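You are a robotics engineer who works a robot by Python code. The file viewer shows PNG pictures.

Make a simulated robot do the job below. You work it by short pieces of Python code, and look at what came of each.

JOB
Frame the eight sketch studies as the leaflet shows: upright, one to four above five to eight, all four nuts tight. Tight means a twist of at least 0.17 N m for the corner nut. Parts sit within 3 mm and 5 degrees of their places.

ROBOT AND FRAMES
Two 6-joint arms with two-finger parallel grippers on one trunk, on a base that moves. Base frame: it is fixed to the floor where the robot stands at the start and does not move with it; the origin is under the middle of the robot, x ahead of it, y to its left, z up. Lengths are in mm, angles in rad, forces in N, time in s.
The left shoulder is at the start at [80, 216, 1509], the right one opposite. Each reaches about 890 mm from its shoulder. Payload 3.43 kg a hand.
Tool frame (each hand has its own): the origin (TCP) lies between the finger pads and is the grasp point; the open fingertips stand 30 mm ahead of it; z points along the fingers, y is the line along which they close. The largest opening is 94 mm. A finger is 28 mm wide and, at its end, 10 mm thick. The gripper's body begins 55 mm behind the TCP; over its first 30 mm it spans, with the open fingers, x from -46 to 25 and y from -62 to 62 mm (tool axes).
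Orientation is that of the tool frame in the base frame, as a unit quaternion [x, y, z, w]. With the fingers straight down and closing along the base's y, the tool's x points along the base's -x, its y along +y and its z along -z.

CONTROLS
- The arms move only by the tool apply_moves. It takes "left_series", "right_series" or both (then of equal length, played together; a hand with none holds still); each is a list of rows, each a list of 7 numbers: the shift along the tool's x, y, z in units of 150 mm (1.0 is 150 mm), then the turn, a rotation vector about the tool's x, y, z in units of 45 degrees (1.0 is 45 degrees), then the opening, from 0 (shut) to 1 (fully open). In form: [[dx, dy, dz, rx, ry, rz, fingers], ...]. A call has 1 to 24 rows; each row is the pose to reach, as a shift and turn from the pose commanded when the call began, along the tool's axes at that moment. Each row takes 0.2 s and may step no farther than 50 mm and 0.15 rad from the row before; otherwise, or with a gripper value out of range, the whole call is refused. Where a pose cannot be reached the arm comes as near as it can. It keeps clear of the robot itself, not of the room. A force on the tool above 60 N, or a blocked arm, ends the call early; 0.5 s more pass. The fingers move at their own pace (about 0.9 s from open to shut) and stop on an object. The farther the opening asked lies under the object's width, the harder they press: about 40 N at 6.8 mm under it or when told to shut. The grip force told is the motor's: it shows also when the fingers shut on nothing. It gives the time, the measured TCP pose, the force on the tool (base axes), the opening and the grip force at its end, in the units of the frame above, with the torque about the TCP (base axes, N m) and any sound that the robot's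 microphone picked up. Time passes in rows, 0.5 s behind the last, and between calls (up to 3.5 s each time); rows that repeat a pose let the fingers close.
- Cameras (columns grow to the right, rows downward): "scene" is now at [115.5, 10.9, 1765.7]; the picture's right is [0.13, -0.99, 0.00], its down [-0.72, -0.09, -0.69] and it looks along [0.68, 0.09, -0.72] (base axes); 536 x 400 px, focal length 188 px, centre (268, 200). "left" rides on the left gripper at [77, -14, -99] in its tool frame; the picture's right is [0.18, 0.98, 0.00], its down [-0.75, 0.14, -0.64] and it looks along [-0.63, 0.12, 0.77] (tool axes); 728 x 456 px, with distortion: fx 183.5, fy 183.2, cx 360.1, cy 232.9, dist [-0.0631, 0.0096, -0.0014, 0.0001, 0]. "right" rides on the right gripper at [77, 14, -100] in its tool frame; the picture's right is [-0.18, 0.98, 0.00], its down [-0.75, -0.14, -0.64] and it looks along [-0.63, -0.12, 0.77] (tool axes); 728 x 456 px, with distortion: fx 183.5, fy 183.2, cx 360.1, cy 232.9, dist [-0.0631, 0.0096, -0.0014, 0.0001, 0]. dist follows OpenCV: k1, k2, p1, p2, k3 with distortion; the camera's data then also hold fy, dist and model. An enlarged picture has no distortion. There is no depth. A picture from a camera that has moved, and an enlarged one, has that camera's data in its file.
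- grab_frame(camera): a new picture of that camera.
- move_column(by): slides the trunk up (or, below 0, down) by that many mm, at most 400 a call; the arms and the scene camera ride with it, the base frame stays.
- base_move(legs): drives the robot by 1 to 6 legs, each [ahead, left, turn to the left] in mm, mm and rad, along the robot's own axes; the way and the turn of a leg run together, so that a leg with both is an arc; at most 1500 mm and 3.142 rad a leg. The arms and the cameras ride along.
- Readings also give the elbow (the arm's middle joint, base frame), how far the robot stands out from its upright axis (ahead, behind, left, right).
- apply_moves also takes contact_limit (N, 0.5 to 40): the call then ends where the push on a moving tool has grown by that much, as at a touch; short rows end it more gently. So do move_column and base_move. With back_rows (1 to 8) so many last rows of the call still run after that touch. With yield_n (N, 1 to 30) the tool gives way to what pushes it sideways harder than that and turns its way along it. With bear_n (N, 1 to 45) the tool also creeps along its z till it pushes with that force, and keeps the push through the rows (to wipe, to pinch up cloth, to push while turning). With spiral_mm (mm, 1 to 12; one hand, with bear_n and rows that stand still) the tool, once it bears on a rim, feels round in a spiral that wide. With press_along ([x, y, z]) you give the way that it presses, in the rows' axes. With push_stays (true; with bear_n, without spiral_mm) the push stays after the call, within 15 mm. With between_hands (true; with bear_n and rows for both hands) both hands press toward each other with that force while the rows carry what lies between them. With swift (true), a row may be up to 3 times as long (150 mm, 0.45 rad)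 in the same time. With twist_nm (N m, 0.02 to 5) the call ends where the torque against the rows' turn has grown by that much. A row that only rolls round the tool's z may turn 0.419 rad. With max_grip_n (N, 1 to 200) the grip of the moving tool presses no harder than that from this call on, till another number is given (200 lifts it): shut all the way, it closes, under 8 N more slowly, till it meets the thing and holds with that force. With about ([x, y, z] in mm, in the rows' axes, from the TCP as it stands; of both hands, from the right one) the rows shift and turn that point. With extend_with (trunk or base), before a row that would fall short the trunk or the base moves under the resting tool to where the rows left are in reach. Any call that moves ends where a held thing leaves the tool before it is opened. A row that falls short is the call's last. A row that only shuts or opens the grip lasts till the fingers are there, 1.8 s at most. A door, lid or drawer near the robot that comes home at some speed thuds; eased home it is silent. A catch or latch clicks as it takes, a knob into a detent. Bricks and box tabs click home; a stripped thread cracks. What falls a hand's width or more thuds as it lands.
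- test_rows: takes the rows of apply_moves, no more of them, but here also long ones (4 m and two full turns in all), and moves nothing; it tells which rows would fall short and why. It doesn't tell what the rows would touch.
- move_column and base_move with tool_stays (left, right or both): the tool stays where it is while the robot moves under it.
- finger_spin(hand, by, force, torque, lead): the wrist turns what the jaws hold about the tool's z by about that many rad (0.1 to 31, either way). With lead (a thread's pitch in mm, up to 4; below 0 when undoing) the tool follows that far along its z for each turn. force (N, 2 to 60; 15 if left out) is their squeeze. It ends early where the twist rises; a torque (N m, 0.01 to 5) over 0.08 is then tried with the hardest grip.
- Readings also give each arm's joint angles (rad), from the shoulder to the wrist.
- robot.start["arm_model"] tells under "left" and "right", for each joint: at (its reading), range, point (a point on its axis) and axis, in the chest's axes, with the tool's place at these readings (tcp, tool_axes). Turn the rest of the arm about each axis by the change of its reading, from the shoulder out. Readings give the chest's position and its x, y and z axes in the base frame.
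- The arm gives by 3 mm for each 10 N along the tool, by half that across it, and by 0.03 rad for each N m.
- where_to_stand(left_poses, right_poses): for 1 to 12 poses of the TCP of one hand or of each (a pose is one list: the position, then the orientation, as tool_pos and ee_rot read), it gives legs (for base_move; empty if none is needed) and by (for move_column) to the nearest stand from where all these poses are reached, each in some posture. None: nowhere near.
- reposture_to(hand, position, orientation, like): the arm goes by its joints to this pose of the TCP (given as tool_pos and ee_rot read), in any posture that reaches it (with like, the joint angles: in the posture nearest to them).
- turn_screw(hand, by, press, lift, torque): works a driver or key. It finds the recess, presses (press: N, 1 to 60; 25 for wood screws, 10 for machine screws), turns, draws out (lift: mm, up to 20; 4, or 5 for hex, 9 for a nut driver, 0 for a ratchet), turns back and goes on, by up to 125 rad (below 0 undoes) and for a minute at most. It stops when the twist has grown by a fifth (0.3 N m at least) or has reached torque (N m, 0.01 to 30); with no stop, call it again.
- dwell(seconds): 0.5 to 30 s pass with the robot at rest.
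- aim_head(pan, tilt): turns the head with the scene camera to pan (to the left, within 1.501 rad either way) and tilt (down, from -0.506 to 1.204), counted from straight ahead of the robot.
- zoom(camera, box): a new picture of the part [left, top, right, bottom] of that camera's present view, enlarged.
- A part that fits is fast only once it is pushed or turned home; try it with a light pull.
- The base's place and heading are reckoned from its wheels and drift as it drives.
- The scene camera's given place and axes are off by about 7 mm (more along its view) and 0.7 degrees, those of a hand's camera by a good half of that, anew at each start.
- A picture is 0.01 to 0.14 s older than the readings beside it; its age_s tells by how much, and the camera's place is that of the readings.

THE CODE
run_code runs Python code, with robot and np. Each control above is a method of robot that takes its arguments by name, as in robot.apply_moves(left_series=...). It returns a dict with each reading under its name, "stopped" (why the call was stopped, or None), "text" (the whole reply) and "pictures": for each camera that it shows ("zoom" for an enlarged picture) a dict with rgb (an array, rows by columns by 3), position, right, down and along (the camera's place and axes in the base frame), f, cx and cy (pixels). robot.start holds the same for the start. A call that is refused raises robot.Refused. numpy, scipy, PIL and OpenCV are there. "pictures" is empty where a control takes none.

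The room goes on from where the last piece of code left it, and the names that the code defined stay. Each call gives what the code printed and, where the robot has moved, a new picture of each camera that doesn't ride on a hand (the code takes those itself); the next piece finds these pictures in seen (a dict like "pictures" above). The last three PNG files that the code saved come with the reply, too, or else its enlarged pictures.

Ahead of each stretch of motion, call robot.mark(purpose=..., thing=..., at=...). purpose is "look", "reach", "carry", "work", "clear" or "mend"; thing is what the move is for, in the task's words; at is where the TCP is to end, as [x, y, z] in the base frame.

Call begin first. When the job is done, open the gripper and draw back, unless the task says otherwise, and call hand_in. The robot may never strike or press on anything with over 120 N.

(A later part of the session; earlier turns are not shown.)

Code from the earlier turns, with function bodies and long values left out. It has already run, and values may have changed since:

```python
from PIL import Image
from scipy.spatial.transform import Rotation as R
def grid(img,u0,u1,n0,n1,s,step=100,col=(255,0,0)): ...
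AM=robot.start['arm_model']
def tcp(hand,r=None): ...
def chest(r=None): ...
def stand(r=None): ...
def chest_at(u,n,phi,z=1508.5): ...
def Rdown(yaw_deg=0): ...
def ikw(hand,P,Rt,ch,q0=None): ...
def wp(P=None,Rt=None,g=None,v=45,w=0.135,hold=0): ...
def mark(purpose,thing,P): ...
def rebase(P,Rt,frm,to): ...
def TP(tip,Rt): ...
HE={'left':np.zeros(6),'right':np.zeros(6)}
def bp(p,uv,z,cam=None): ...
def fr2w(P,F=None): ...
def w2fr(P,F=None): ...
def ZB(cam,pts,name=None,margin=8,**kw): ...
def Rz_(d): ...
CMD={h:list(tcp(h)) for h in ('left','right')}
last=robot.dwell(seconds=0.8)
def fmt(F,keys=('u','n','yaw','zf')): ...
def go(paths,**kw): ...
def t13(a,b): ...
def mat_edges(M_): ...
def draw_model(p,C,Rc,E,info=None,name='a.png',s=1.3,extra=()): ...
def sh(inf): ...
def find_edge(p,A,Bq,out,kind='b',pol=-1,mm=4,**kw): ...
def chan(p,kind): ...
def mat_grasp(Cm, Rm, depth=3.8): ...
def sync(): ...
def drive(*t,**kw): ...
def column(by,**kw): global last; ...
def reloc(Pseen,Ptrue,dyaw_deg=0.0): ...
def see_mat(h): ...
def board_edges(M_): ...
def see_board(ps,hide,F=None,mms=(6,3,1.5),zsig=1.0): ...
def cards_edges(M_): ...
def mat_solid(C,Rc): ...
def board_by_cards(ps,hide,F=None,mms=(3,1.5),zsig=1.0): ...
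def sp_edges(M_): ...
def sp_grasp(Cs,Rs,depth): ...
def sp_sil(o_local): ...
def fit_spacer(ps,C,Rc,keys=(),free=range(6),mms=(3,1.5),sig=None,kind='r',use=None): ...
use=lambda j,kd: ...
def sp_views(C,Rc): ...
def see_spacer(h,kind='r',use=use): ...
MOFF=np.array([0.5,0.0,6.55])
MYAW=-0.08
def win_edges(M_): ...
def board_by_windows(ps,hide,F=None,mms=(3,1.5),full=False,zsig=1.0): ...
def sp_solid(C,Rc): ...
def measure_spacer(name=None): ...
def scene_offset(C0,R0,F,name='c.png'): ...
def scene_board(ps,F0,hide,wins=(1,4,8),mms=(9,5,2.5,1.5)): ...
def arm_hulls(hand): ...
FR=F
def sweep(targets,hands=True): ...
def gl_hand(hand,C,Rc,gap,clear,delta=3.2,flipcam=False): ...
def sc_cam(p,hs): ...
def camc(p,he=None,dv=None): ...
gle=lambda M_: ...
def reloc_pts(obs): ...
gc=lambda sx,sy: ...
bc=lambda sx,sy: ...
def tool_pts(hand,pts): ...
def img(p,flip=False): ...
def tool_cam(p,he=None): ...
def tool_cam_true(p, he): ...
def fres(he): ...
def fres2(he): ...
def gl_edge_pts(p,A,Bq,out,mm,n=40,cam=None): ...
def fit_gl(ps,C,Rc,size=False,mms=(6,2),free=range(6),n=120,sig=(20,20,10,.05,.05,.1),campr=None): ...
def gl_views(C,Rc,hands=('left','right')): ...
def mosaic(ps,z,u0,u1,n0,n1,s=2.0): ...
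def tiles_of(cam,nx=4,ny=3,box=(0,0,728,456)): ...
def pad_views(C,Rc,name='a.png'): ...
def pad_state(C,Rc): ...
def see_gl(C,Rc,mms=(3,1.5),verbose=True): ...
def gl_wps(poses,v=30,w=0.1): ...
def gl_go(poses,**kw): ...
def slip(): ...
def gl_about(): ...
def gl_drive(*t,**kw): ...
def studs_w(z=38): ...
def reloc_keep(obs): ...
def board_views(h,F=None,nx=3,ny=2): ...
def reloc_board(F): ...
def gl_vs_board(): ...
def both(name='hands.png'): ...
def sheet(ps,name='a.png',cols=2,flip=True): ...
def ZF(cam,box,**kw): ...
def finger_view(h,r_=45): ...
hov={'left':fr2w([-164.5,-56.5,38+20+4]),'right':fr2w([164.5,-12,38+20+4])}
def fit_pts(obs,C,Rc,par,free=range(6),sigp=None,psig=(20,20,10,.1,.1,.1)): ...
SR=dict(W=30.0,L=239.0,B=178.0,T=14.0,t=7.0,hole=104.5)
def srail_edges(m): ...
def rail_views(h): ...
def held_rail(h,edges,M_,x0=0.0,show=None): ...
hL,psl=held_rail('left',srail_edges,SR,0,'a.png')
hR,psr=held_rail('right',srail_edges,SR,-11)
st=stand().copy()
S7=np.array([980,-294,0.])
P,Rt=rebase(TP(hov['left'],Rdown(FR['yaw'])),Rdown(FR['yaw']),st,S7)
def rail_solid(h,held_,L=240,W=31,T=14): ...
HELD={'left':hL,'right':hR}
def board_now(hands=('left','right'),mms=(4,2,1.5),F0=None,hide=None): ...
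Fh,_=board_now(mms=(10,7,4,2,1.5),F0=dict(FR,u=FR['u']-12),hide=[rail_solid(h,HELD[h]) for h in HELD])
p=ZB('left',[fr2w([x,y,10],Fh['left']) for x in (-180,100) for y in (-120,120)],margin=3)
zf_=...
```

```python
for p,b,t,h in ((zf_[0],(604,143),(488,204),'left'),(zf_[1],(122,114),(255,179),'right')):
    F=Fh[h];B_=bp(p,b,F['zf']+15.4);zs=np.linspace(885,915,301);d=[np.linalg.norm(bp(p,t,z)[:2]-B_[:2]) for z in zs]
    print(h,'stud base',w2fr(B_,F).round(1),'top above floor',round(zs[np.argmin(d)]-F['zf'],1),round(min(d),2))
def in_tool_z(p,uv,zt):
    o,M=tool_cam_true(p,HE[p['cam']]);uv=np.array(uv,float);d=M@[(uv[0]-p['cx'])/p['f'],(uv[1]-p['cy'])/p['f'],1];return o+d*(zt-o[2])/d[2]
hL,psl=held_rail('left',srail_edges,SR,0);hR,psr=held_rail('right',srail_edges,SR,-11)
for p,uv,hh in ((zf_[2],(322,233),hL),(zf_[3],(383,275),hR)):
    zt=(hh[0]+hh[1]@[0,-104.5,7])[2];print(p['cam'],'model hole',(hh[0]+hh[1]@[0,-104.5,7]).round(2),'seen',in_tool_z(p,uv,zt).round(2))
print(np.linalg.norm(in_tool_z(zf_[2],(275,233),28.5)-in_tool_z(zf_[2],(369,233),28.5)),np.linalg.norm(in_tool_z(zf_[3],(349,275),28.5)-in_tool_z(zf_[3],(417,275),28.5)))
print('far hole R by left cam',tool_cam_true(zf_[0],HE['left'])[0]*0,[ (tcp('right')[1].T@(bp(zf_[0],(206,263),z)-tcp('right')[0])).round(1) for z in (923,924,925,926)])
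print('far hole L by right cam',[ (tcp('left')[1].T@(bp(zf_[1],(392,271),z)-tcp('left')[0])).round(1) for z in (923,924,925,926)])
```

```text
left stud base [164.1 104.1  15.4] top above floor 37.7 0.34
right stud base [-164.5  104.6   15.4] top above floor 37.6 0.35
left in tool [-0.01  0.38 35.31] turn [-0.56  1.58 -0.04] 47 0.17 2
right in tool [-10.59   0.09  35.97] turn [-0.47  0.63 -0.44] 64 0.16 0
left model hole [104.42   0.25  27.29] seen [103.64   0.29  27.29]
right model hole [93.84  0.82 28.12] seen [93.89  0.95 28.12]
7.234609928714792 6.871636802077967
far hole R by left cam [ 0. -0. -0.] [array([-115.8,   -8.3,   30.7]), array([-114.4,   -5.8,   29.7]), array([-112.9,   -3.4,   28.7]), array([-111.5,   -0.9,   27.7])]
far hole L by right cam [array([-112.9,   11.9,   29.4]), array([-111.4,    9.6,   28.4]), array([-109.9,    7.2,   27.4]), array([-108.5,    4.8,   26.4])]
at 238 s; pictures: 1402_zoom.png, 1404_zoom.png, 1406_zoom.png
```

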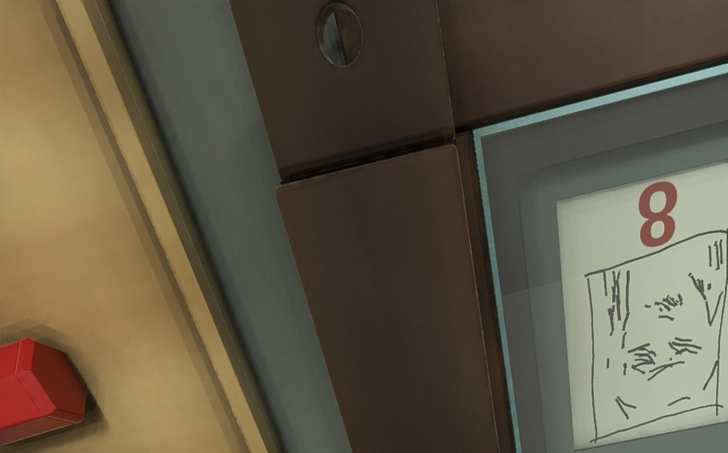

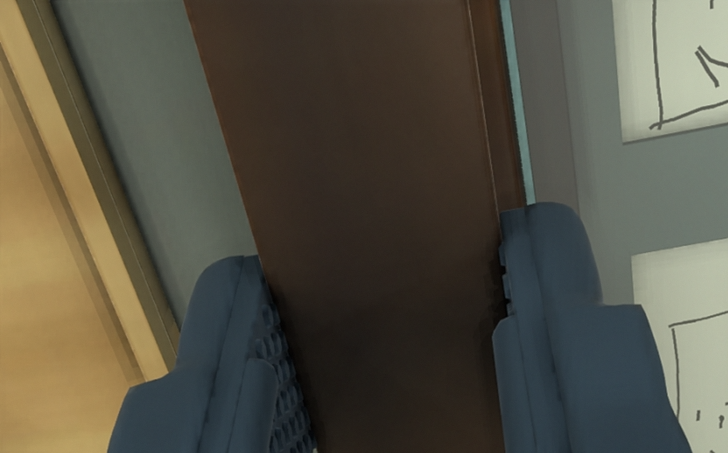

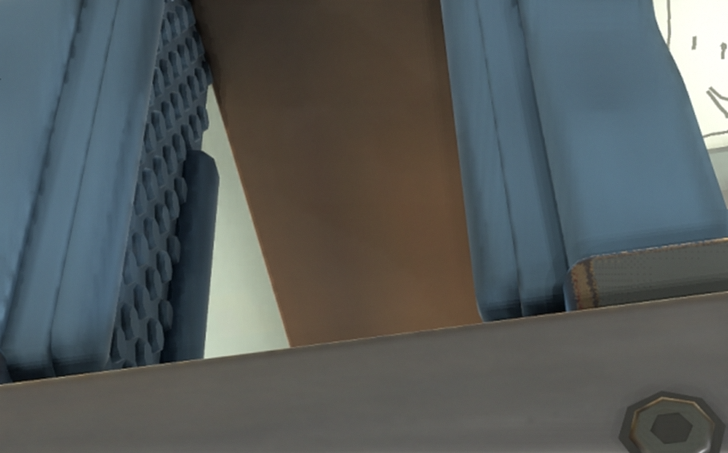

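```python
def fix_held(hh,hole_tool,yh=-104.5,zh=7,pitch=None):
    t,Rr=hh;rv_=R.from_matrix(Rdown(0)@Rr).as_rotvec();rv_[1]=0
    if pitch is not None: rv_[0]=np.radians(pitch)
    Rr=Rdown(0).T@R.from_rotvec(rv_).as_matrix()
    return np.array(hole_tool)-Rr@[0,yh,zh],Rr
HELD={'left':fix_held(hL,[103.64,0.29,27.6],pitch=-0.3),'right':fix_held(hR,[93.89,0.95,28.1],pitch=-0.3)}
def rail_goal(h,F,height,loc=None,turn=0):
    loc=loc if loc is not None else [(-164.5 if h=='left' else 164.5),0]
    C=fr2w([loc[0],loc[1],height],F);Rc=Rz_(F['yaw']+turn);t,Rr=HELD[h];Rt=Rc@Rr.T
    return C-Rt@t,Rt
tg={h:rail_goal(h,Fh[h],37.7+3.5) for h in HELD}
for h in tg: print(h,tg[h][0].round(1),tg[h][1][:,2].round(3),CMD[h][0].round(1))
paths={h:[wp(tg[h][0]+[0,0,5],tg[h][1],v=12),wp(tg[h][0],tg[h][1],v=6)] for h in tg}
go(paths,dry=True)
mark('carry','short rails',tg['left'][0]);go(paths,settle=2)
def rail_check(hands=('left','right'),turn=0,locs=None):
    res={};hide=[rail_solid(h,HELD[h]) for h in HELD]
    for h in hands:
        ps=board_views(h,Fh[h]);F,inf=board_by_windows(ps,hide,F=Fh[h],mms=(3,1.5,1.2),zsig=2);Fh[h]=F
        P=np.mean([p['tool'][0] for p in ps],0);Rt=ps[0]['tool'][1];t,Rr=HELD[h];C=P+Rt@t;Rc=Rt@Rr
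        holes=[w2fr(C+Rc@[0,y,0],F) for y in (-104.5,104.5)];sx=-164.5 if h=='left' else 164.5
        d=[holes[0]-[sx,-104.5,37.7],holes[1]-[sx,104.5,37.7]]
        print(h,fmt(F),inf['n'],inf['med'],inf['bad'],'near',d[0].round(2),'far',d[1].round(2));res[h]=d
    return res
rc=rail_check()
def hole_views():
    return [ZB('left',[fr2w([x,y,z],Fh['left']) for x in (150,180) for y in (90,120) for z in (15,50)],margin=2),ZB('right',[fr2w([x,y,z],Fh['right']) for x in (-150,-180) for y in (90,120) for z in (15,50)],margin=2),
     ZB('left',tool_pts('left',[[x,y,28] for x in (96,112) for y in (-8,8)]),margin=2),ZB('right',tool_pts('right',[[x,y,28] for x in (86,102) for y in (-8,8)]),margin=2)]
hv=hole_views();sheet(hv)
```

```text
left [808.2 417.6 937.1] [-0.     0.005 -1.   ] [819.4 414.3 952.5]
right [1135.3  412.1  939. ] [-0.     0.005 -1.   ] [1147.   407.6  953.6]
left 4 rows; ik err 0.0 end q [-0.06  0.97  0.    0.61 -0.   -1.58  0.06] min q6 -1.64 min q4 0.61 q7 0.06 0.07 elbow low [ 795.   96. 1172.]
right 4 rows; ik err 0.0 end q [-0.1   0.92  0.    0.71  0.   -1.62  0.09] min q6 -1.69 min q4 0.71 q7 0.09 0.09 elbow low [1176.   90. 1155.]
every row is in reach
left P [808.6 416.9 937.7] z [-0.003  0.004 -1.   ] x [ 0.01  -1.    -0.004] F [-0.3  0.  -0.7] T [ 0.01 -0.   -0.01] gap 30.1 grip 39.8
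right P [1136.9  412.8  937.6] z [-0.003  0.006 -1.   ] x [ 0.016 -1.    -0.006] F [ 0.2  0.4 -0.6] T [-0.03  0.01 -0.01] gap 30.0 grip 40.2
  t 239.2 stand [ 989.925 -295.537    0.016] chest z 1350.9 ['stops so far: 1'] 
  resid left [ 0.4 -0.7  0.6] [-0.002  0.003  0.002] 6 rows
  resid right [ 1.6  0.7 -1.4] [ 0.001  0.003 -0.002] 6 rows
left {'u': 972.02, 'n': 418.78, 'yaw': 0.43, 'zf': 860.59} 312 0.18 49 near [1.27 0.47 4.17] far [0.75 0.47 4.06]
right {'u': 970.63, 'n': 421.1, 'yaw': 0.56, 'zf': 861.54} 319 0.39 48 near [0.72 0.42 2.9 ] far [1.02 0.42 3.27]
at 239 s; pictures: scene, a.png
```

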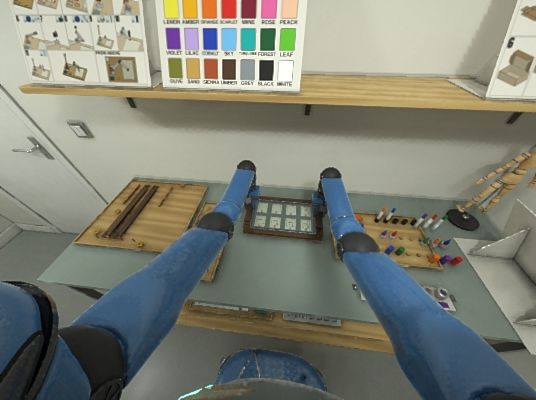

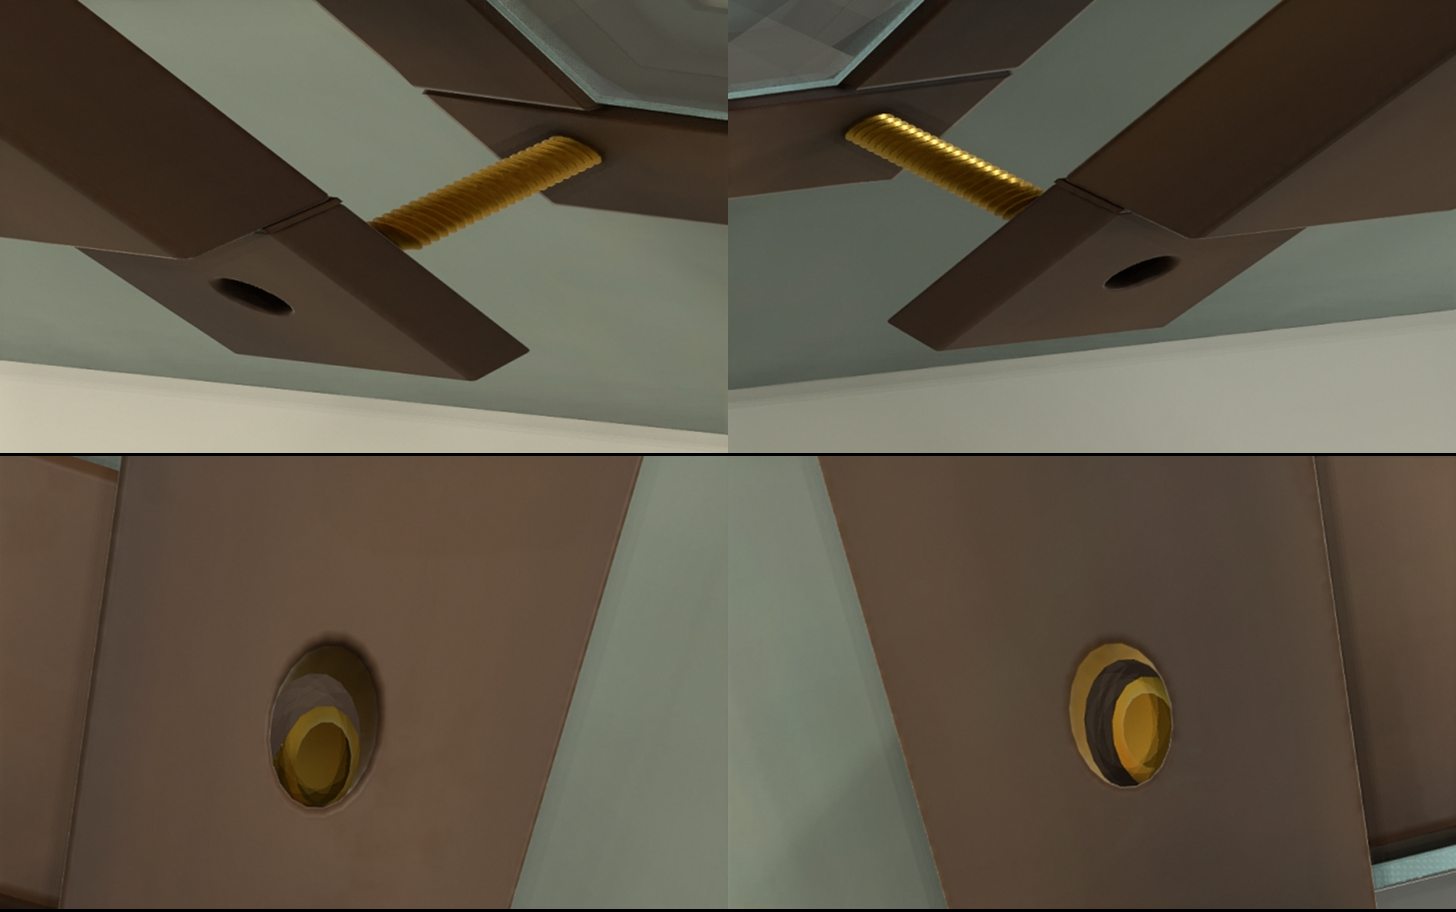

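```python
for p,hole,stud,zt,dz in ((hv[2],(325,270),(322,299),27.6,11.1),(hv[3],(393,259),(418,274),28.1,10.0)):
    a=in_tool_z(p,hole,zt);b=in_tool_z(p,stud,zt+dz);Rt=p['tool'][1];print(p['cam'],a.round(2),b.round(2),'hole minus stud, world',(Rt@(a-b)).round(2))
# far ends, from the other hand: hole against the stud's axis, across the line of sight
for p,hole,b,h,sx in ((hv[0],(251,296),(574,150),'left',164.5),(hv[1],(414,272),(145,128),'right',-164.5)):
    F=Fh[h];B_=bp(p,b,F['zf']+15.4)
    print(h,w2fr(B_,F).round(1),[(z,(bp(p,hole,F['zf']+z)-B_).round(1).tolist()) for z in (46,47,48,49,50)])
```

```text
left [103.72   0.4   27.6 ] [104.49   1.81  38.7 ] hole minus stud, world [ 1.42  0.73 11.1 ]
right [93.85  0.94 28.1 ] [93.94  1.47 38.1 ] hole minus stud, world [ 0.56  0.03 10.  ]
left [163.7 104.3  15.4] [(46, [13.5, 7.4, 30.6]), (47, [11.0, 5.9, 31.6]), (48, [8.6, 4.4, 32.6]), (49, [6.1, 2.9, 33.6]), (50, [3.6, 1.5, 34.6])]
right [-165.1  104.9   15.4] [(46, [-8.9, 6.7, 30.6]), (47, [-6.5, 5.2, 31.6]), (48, [-4.1, 3.8, 32.6]), (49, [-1.7, 2.3, 33.6]), (50, [0.7, 0.9, 34.6])]
at 239 s; pictures: none, as the robot has not moved
```

```python
def corr(h,d,yaw=0):
    return CMD[h][0]+[d[0],d[1],0],Rz_(yaw)@CMD[h][1]
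cc={'left':corr('left',(-1.15,-0.7),-0.12),'right':corr('right',(-0.7,-0.1),0.07)}
paths={h:[wp(cc[h][0]+[0,0,-0.5],cc[h][1],v=1.0),wp(cc[h][0]+[0,0,-10],None,v=1.6),wp(cc[h][0]+[0,0,-21],None,v=4)] for h in cc}
mark('carry','short rails',cc['left'][0]+[0,0,-26]);go(paths,blend=1.0,contact_limit=3)
hv=hole_views();sheet(hv)
```

```text
left P [806.5 416.8 932.8] z [-0.002  0.001 -1.   ] x [ 0.01  -1.    -0.001] F [-0.3 -0.2  0. ] T [ 0.01 -0.01  0.01] gap 30.1 grip 39.9
right P [1135.8  411.5  932.7] z [-0.004  0.005 -1.   ] x [ 0.016 -1.    -0.005] F [-0.3  0.5 -0.3] T [-0.02  0.02  0.02] gap 30.0 grip 40.0
  t 241.0 stand [ 989.925 -295.537    0.016] chest z 1350.9 ['stops so far: 1', "stopped in row 7 (left hand): the force on the tool changed by as much as was asked; the commanded pose now lies on the row's line, as far along as the tool got"] 
  resid left [-0.7  0.2  0. ] [-0.004  0.001  0.004] 12 rows
  resid right [ 0.6 -0.8  0. ] [-0.001  0.003 -0.002] 12 rows
at 241 s; pictures: scene, a.png
```

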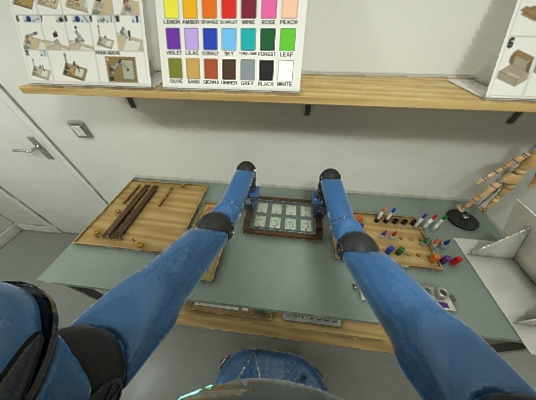

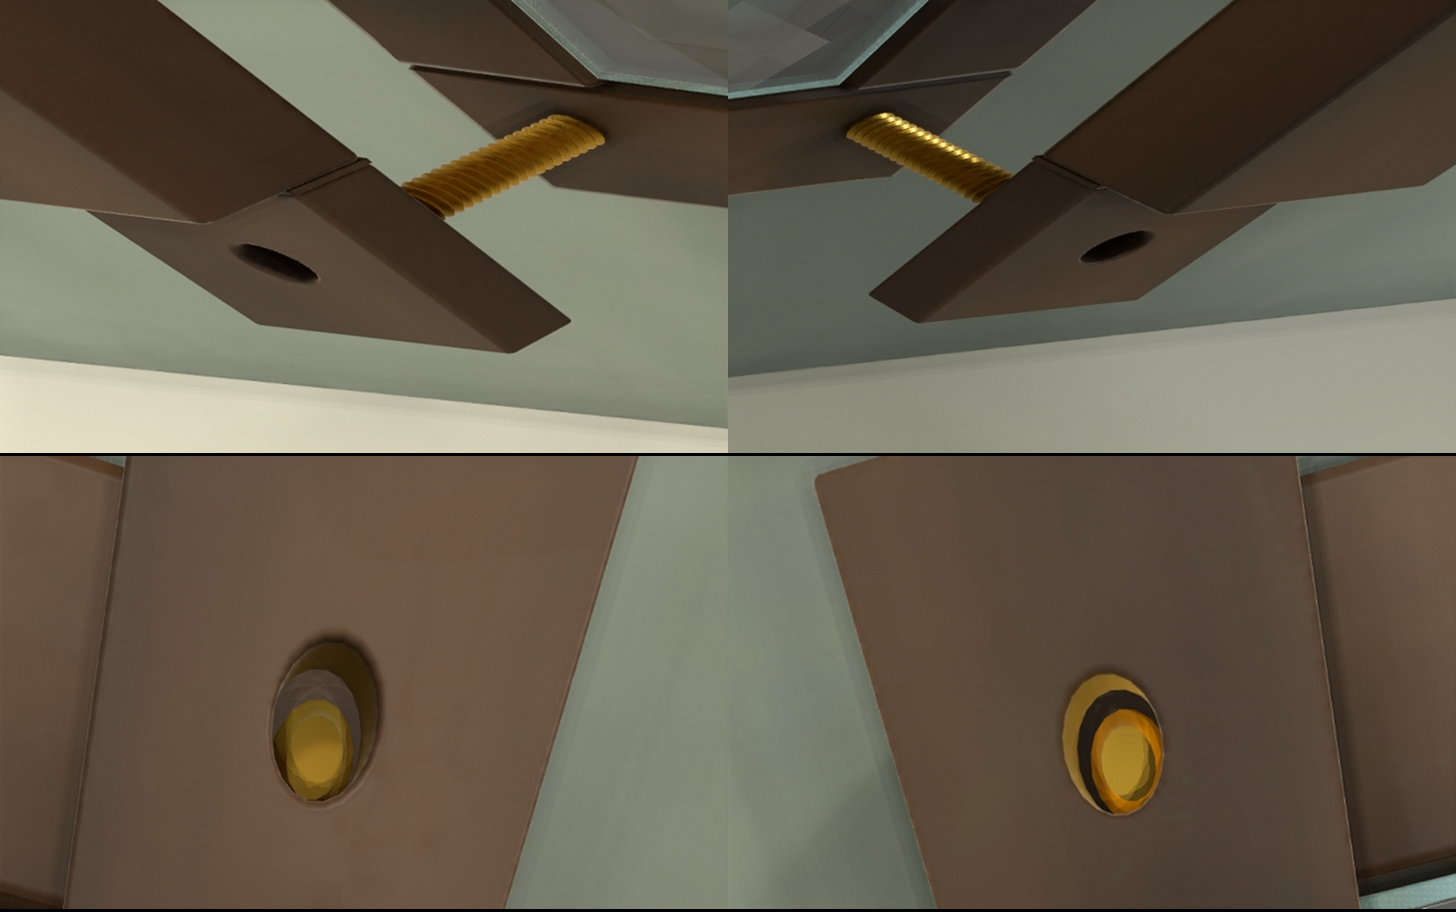

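```python
rc=rail_check()
for p,hole,stud,zt,dz in ((hv[2],(325,266),(317,292),27.6,7),(hv[3],(385,287),(397,304),28.1,6)):
    a=in_tool_z(p,hole,zt);b=in_tool_z(p,stud,zt+dz);Rt=p['tool'][1];print(p['cam'],a.round(2),b.round(2),'hole minus stud, world',(Rt@(a-b)).round(2))
for p,hole,b,h,sx in ((hv[0],(275,263),(574,129),'left',164.5),(hv[1],(390,246),(146,127),'right',-164.5)):
    F=Fh[h];B_=bp(p,b,F['zf']+15.4)
    print(h,w2fr(B_,F).round(1),[(z,(bp(p,hole,F['zf']+z)-B_).round(1).tolist()) for z in (43,44,45,46,47)])
def vlen(p,a,b,z0):
    B_=bp(p,a,z0);zs=np.linspace(z0,z0+25,501);d=[np.linalg.norm(bp(p,b,z)[:2]-B_[:2]) for z in zs];return round(zs[np.argmin(d)]-z0,2),round(min(d),2)
print('tab',vlen(hv[0],(572,321),(510,354),899),vlen(hv[1],(140,294),(190,324),899),'body',vlen(hv[0],(362,156),(205,224),899),vlen(hv[1],(309,155),(442,215),899))
```

```text
left {'u': 971.11, 'n': 418.98, 'yaw': 0.43, 'zf': 859.44} 315 0.26 51 near [ 0.12 -0.21 -0.02] far [-0.28 -0.21 -0.64]
right {'u': 970.42, 'n': 420.5, 'yaw': 0.6, 'zf': 861.68} 311 0.42 52 near [ 0.16 -0.04 -1.98] far [ 0.41 -0.04 -2.03]
left [103.67   0.37  27.6 ] [103.74   0.94  34.6 ] hole minus stud, world [0.59 0.06 7.  ]
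right [93.9   0.96 28.1 ] [93.61  0.93 34.1 ] hole minus stud, world [-0.   -0.33  6.  ]
left [163.3 103.9  15.4] [(43, [7.5, 3.8, 27.6]), (44, [5.1, 2.4, 28.6]), (45, [2.6, 0.9, 29.6]), (46, [0.2, -0.6, 30.6]), (47, [-2.3, -2.0, 31.6])]
right [-165.1  104.9   15.4] [(43, [-6.5, 3.5, 27.6]), (44, [-4.1, 2.1, 28.6]), (45, [-1.6, 0.6, 29.6]), (46, [0.8, -0.8, 30.6]), (47, [3.2, -2.3, 31.6])]
tab (np.float64(6.7), np.float64(0.14)) (np.float64(6.85), np.float64(0.11)) body (np.float64(13.65), np.float64(0.07)) (np.float64(14.05), np.float64(0.33))
at 241 s; pictures: 1471_zoom.png, 1473_zoom.png, 1475_zoom.png
```

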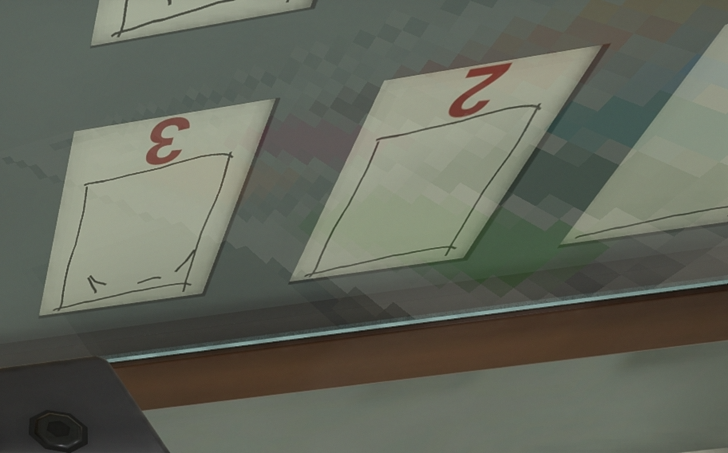

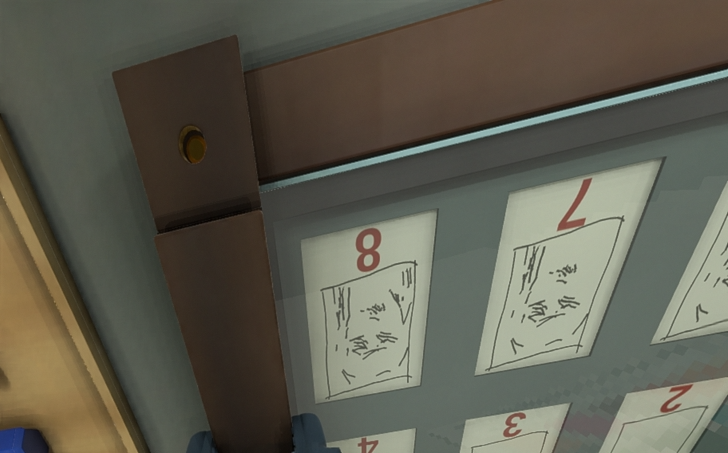

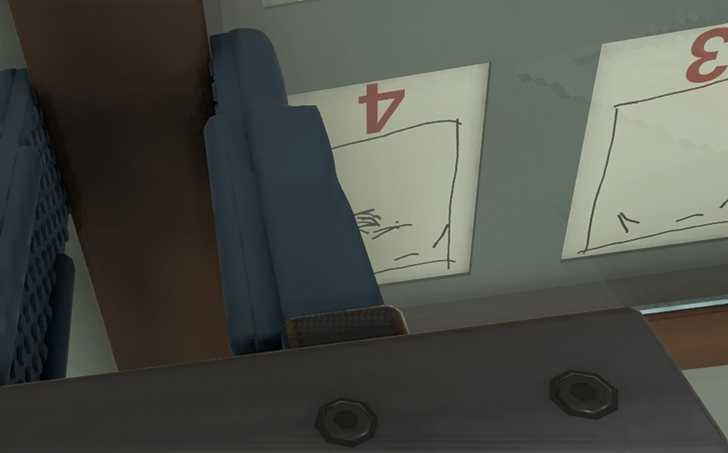

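```python
cc={'left':corr('left',(-0.45,0.0),-0.05),'right':corr('right',(-0.1,0.25),0.03)}
paths={h:[wp(cc[h][0]+[0,0,0],cc[h][1],v=0.6),wp(cc[h][0]+[0,0,-6],None,v=1.3),wp(cc[h][0]+[0,0,-17],None,v=4)] for h in cc}
go(paths,blend=1.0,contact_limit=5)
hv=hole_views();sheet(hv)
```

```text
left P [805.8 417.3 917.1] z [-0.002  0.005 -1.   ] x [ 0.01  -1.    -0.005] F [0.1 0.9 0.2] T [0.04 0.01 0.02] gap 30.1 grip 39.9
right P [1134.6  411.8  916. ] z [-0.004  0.005 -1.   ] x [ 0.016 -1.    -0.005] F [ 0.8  0.6 -1.3] T [ 0.02 -0.01 -0.02] gap 30.0 grip 39.7
  t 243.9 stand [ 989.925 -295.537    0.016] chest z 1350.9 ['stops so far: 1'] 
  resid left [-0.7  0.6  1.3] [0.002 0.    0.003] 10 rows
  resid right [-0.7 -0.4  0.3] [-0.001  0.002 -0.002] 10 rows
at 244 s; pictures: scene, a.png
```

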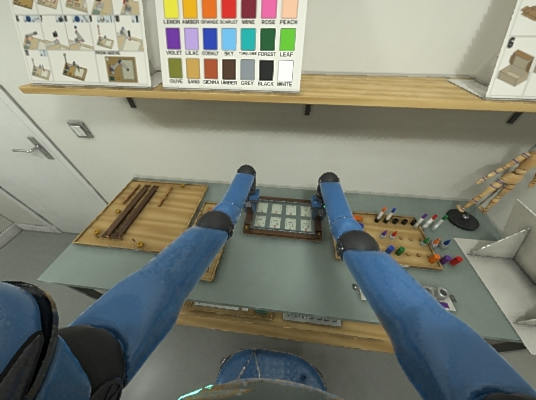

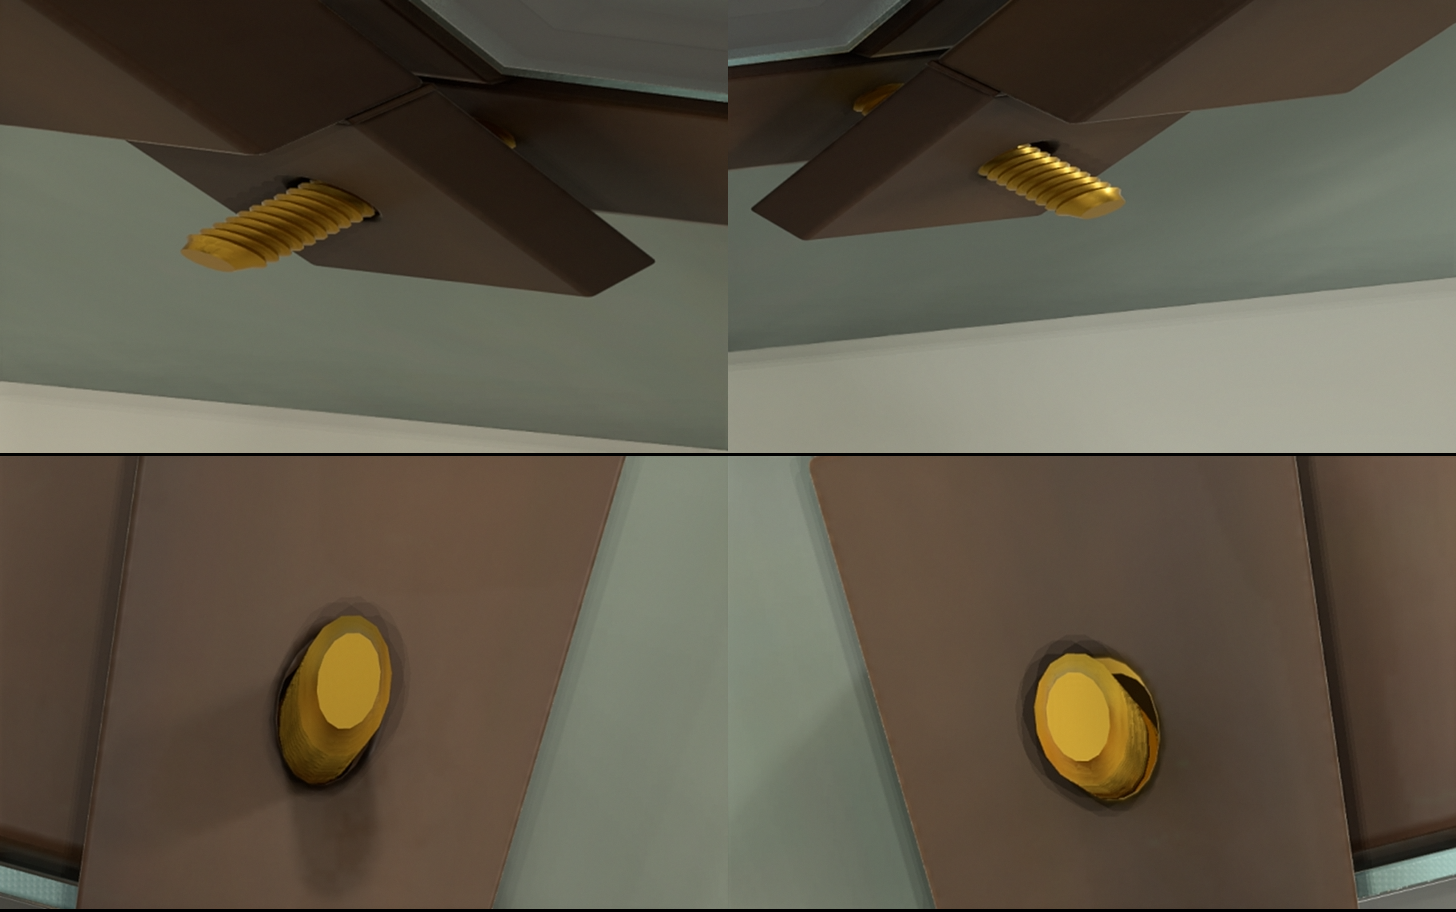

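```python
paths={h:[wp(CMD[h][0]+[0,0,-(7.2 if h=='left' else 6.8)],None,v=2.0)] for h in CMD}
go(paths,blend=1.0,contact_limit=5)
hv=hole_views();sheet(hv[:2])
for h in ('left','right'):
    q,e,_=ikw(h,CMD[h][0],CMD[h][1],chest());print(h,q.round(2),e)
```

```text
left P [806.2 416.4 910.3] z [-0.002  0.005 -1.   ] x [ 0.01  -1.    -0.005] F [0.2 2.6 1.4] T [ 0.08 -0.02  0.  ] gap 30.1 grip 39.4
right P [1136.   413.3  909.8] z [-0.005  0.003 -1.   ] x [ 0.016 -1.    -0.003] F [-0.   2.   0.4] T [-0.21 -0.03  0.  ] gap 30.0 grip 40.1
  t 245.1 stand [ 989.925 -295.537    0.016] chest z 1351.0 ['stops so far: 1'] 
  resid left [-0.1 -0.5  1.2] [0.001 0.    0.002] 5 rows
  resid right [1.  1.2 0.8] [-0.002  0.002 -0.001] 5 rows
left [-0.06  1.    0.    0.45 -0.   -1.45  0.06] 0.0037995988839621448
right [-0.1   0.95  0.    0.56  0.   -1.51  0.09] 0.025403013892596946
at 245 s; pictures: scene, a.png
```

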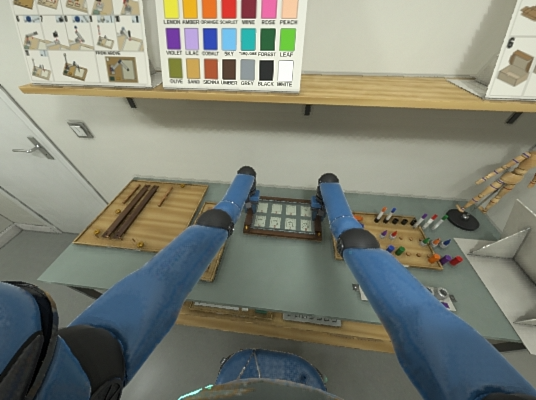

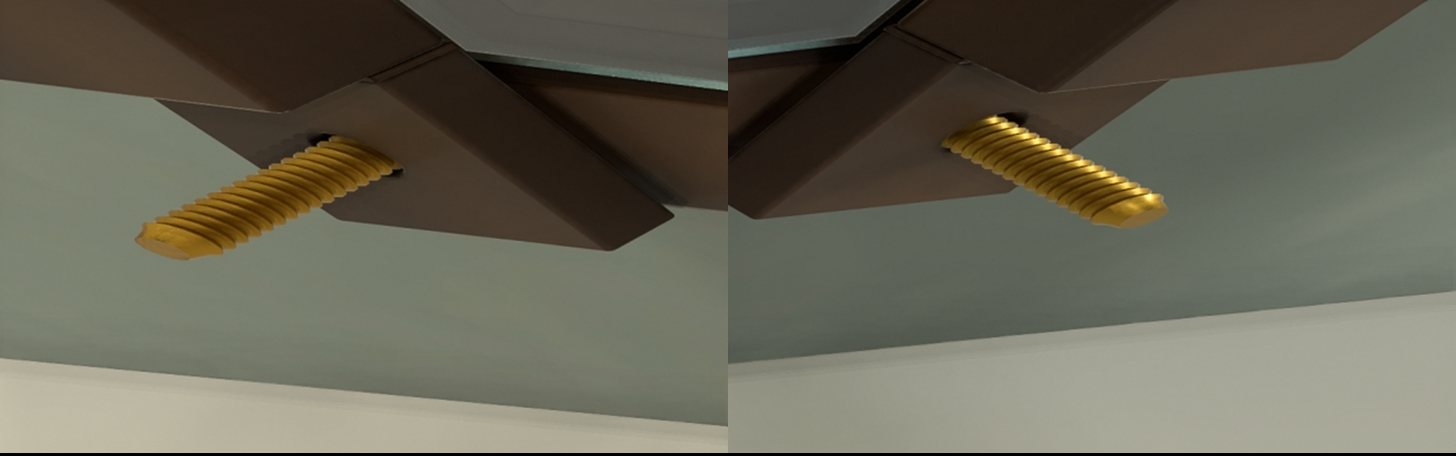

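```python
Fm={k:(Fh['left'][k]+Fh['right'][k])/2 for k in ('u','n','yaw','zf')};reloc_board(Fm)
st=stand().copy();S8=np.array([205,-302,0.])
hov={'left':[50,335,925],'right':[226,333,925]}
paths={}
for h in hov:
    P,Rt=rebase(TP(hov[h],Rdown(0)),Rdown(0),st,S8)
    paths[h]=[wp(CMD[h][0]+[0,-4,32],CMD[h][1],44/94,v=22),wp(P,Rt,44/94,v=40)];print(h,P.round(1))
go(paths,dry=True,pre={'left':44/94,'right':44/94})
```

```text
stand [ 988.3 -298.4] 0.07
left [832.6 338.4 955. ]
right [1008.6  336.6  955. ]
left 8 rows; ik err 0.0 end q [-0.1   0.65  0.    1.27 -0.   -1.92  0.1 ] min q6 -1.92 min q4 0.45 q7 0.06 0.1 elbow low [ 800.   29. 1086.]
right 8 rows; ik err 0.0 end q [-0.34  0.76  0.    1.08  0.   -1.83  0.34] min q6 -1.83 min q4 0.56 q7 0.09 0.34 elbow low [1114.   38. 1113.]
every row is in reach
at 245 s; pictures: scene
```

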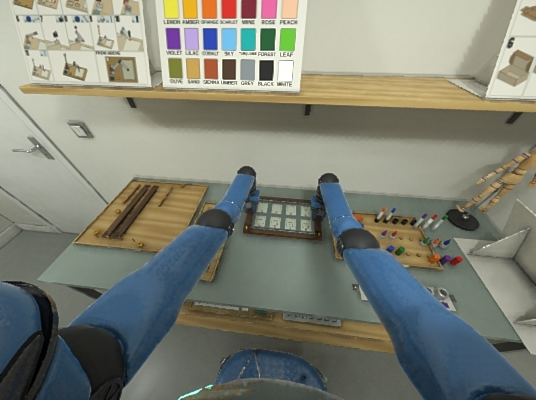

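```python
mark('clear','short rails',paths['left'][-1]['P']);go(paths,pre={'left':44/94,'right':44/94})
chk=[ZB('scene',[fr2w([x,y,z]) for x in (-185,185) for y in (-125,125) for z in (15,40)],margin=3),ZB('left',[fr2w([x,y,z]) for x in (-182,-147) for y in (-122,-80) for z in (15,40)],margin=3),
     ZB('right',[fr2w([x,y,z]) for x in (182,147) for y in (-122,-80) for z in (15,40)],margin=3),ZB('right',[fr2w([x,y,z]) for x in (182,147) for y in (122,80) for z in (15,40)],margin=3)];sheet(chk)
Fh,_=board_now(F0=FR);reloc_board({k:(Fh['left'][k]+Fh['right'][k])/2 for k in ('u','n','yaw','zf')})
mark('reach','long rails',TP(hov['right'],Rdown(0)));drive((S8[0],S8[1],0));both()
```

```text
left P [832.2 336.5 955.6] z [ 0.  0. -1.] x [-0.001 -1.     0.   ] F [ 0.3 -0.3 -0.9] T [ 0.02 -0.03 -0.01] gap 43.8 grip 0.1
right P [1009.5  336.4  955. ] z [ 0.006  0.003 -1.   ] x [ 0.002 -1.    -0.003] F [-0.9 -0.  -0.4] T [ 0.02 -0.02 -0.02] gap 43.7 grip 0.0
  t 247.8 stand [ 988.325 -298.43     0.001] chest z 1350.9 ['stops so far: 1'] 
  resid left [-0.4 -1.9  0.6] [-0.    -0.    -0.002] 8 rows
  resid right [ 1.  -0.2 -0. ] [ 0.003 -0.006  0.   ] 8 rows
left {'u': 980.51, 'n': 416.15, 'yaw': -0.26, 'zf': 860.81} 217 0.12 0
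right {'u': 979.81, 'n': 417.9, 'yaw': -0.23, 'zf': 859.97} 144 0.1 0
stand [ 986.7 -298.4] -0.02
left P [ 37.4 334.2 956.8] z [ 0.002 -0.001 -1.   ] x [ 0.003 -1.     0.001] F [ 0.1 -0.7  0.6] T [-0.03  0.01  0.  ] gap 43.8 grip 0.0
right P [214.5 335.6 956.2] z [ 0.006  0.003 -1.   ] x [ 0.007 -1.    -0.003] F [-0.2 -0.4  0.2] T [ 0.01 -0.01 -0.03] gap 43.7 grip 0.2
  t 252.6 stand [ 196.524 -303.334    0.006] chest z 1349.9 ['stops so far: 1']
at 253 s; pictures: scene, a.png, hands.png
```

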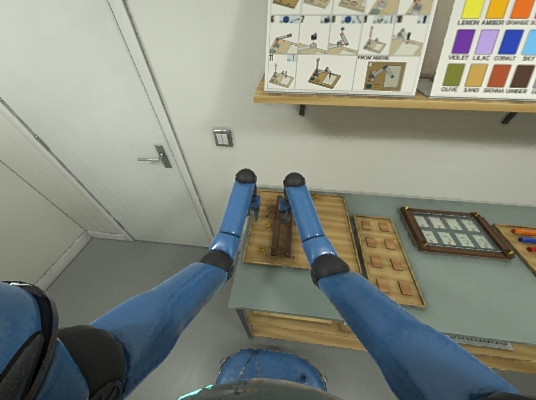

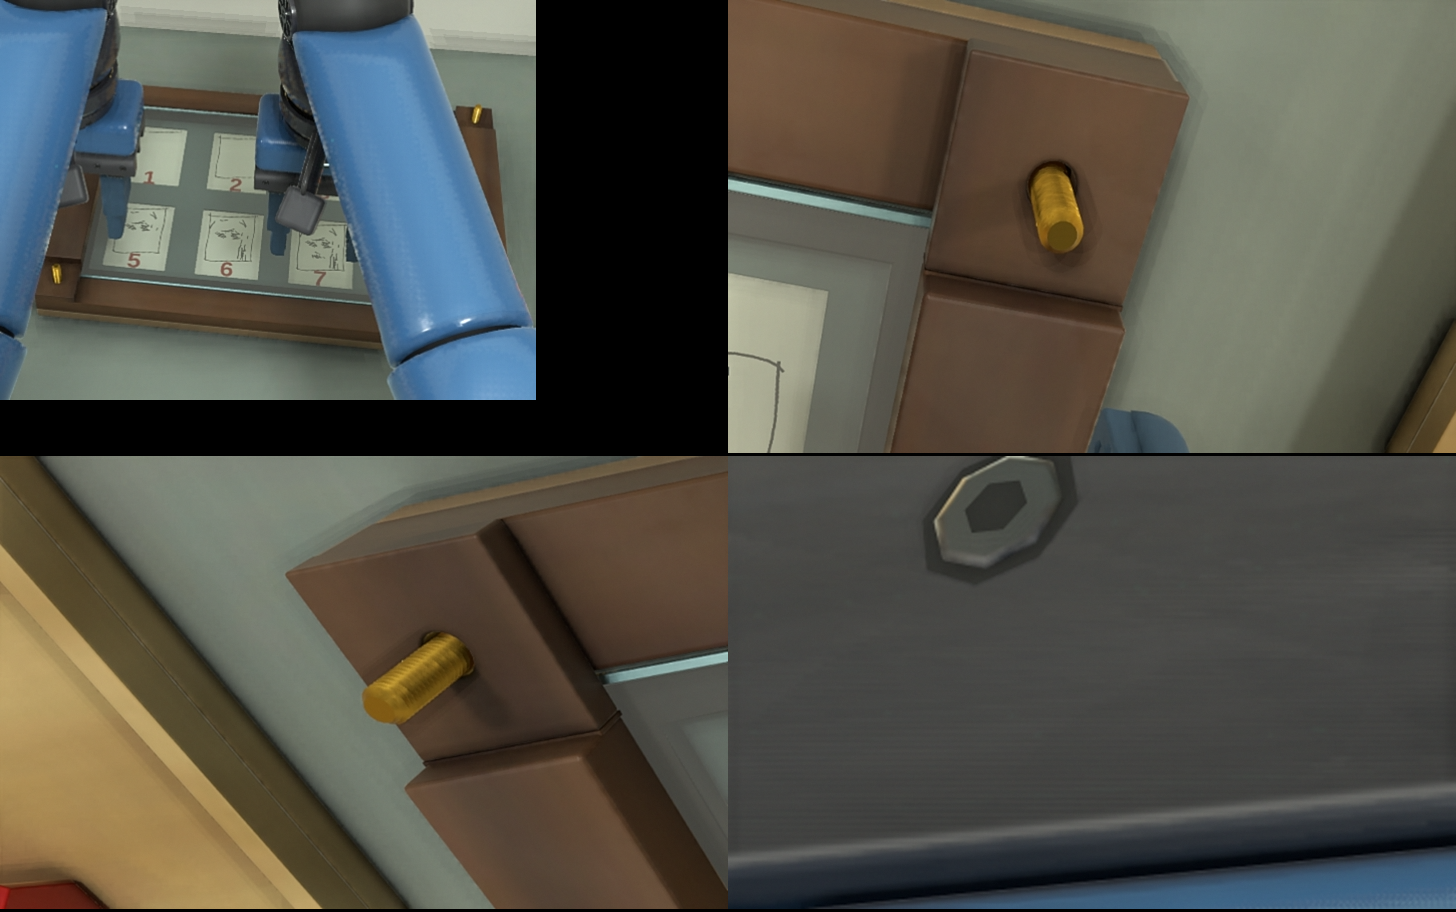

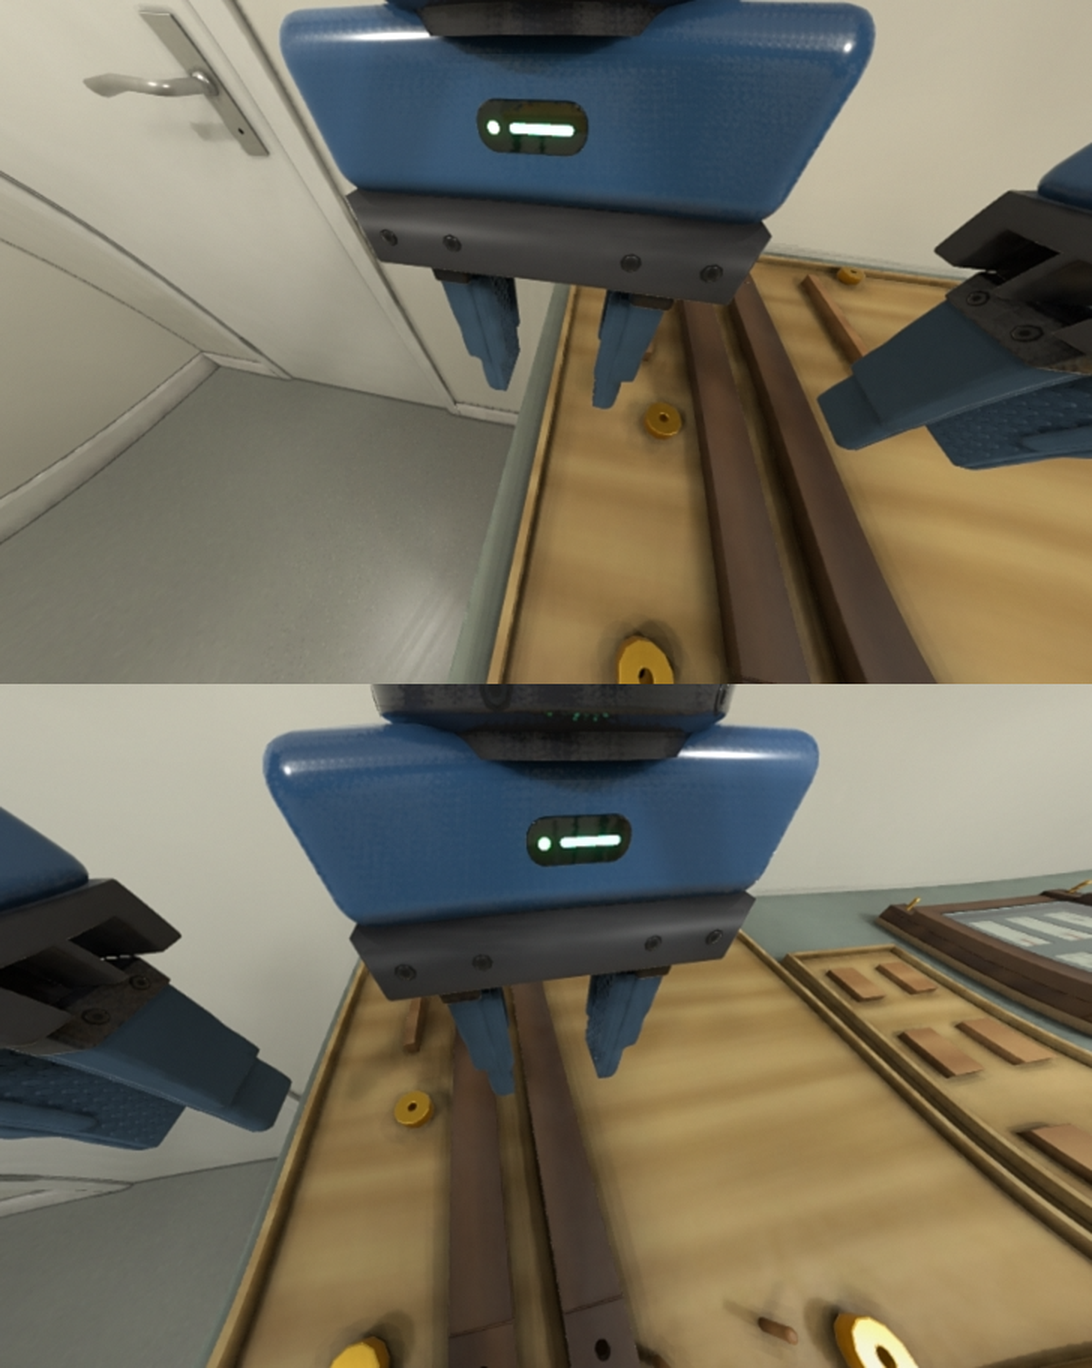

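```python
LR=dict(W=30.8,L=359.8,B=297.4,T=14.0,t=7.0,hole=164.5)
def lrail_edges(m):
    A=lambda *v:np.array(v,float);E=[];c=0.4
    for s in (-1,1):
        for a,b in ((-1,-0.33),(-0.33,0.33),(0.33,1)):
            E.append((A(s*m['W']/2,a*(m['L']/2-1),m['T']-c),A(s*m['W']/2,b*(m['L']/2-1),m['T']-c),A(s,0,0),'side'))
        E.append((A(-m['W']/2+1,s*m['L']/2,m['T']-c),A(m['W']/2-1,s*m['L']/2,m['T']-c),A(0,s,0),'end'))
    return E
tR=tiles_of('right',4,3,(150,0,578,300));tL=tiles_of('left',4,3,(100,0,528,300))
a=grid(mosaic(tL,872,20,280,190,490,2.7),20,280,190,490,2.7,step=20);b=grid(mosaic(tR,872,100,380,190,490,2.7),100,380,190,490,2.7,step=20)
Image.fromarray(np.hstack([a,b])).save('a.png')
zq=[ZF('right',[545,1285-684,675,1368-684]),ZF('right',[420,1285-684,550,1368-684])];sheet(zq,'b.png')
```

```text
at 253 s; pictures: a.png, b.png
```

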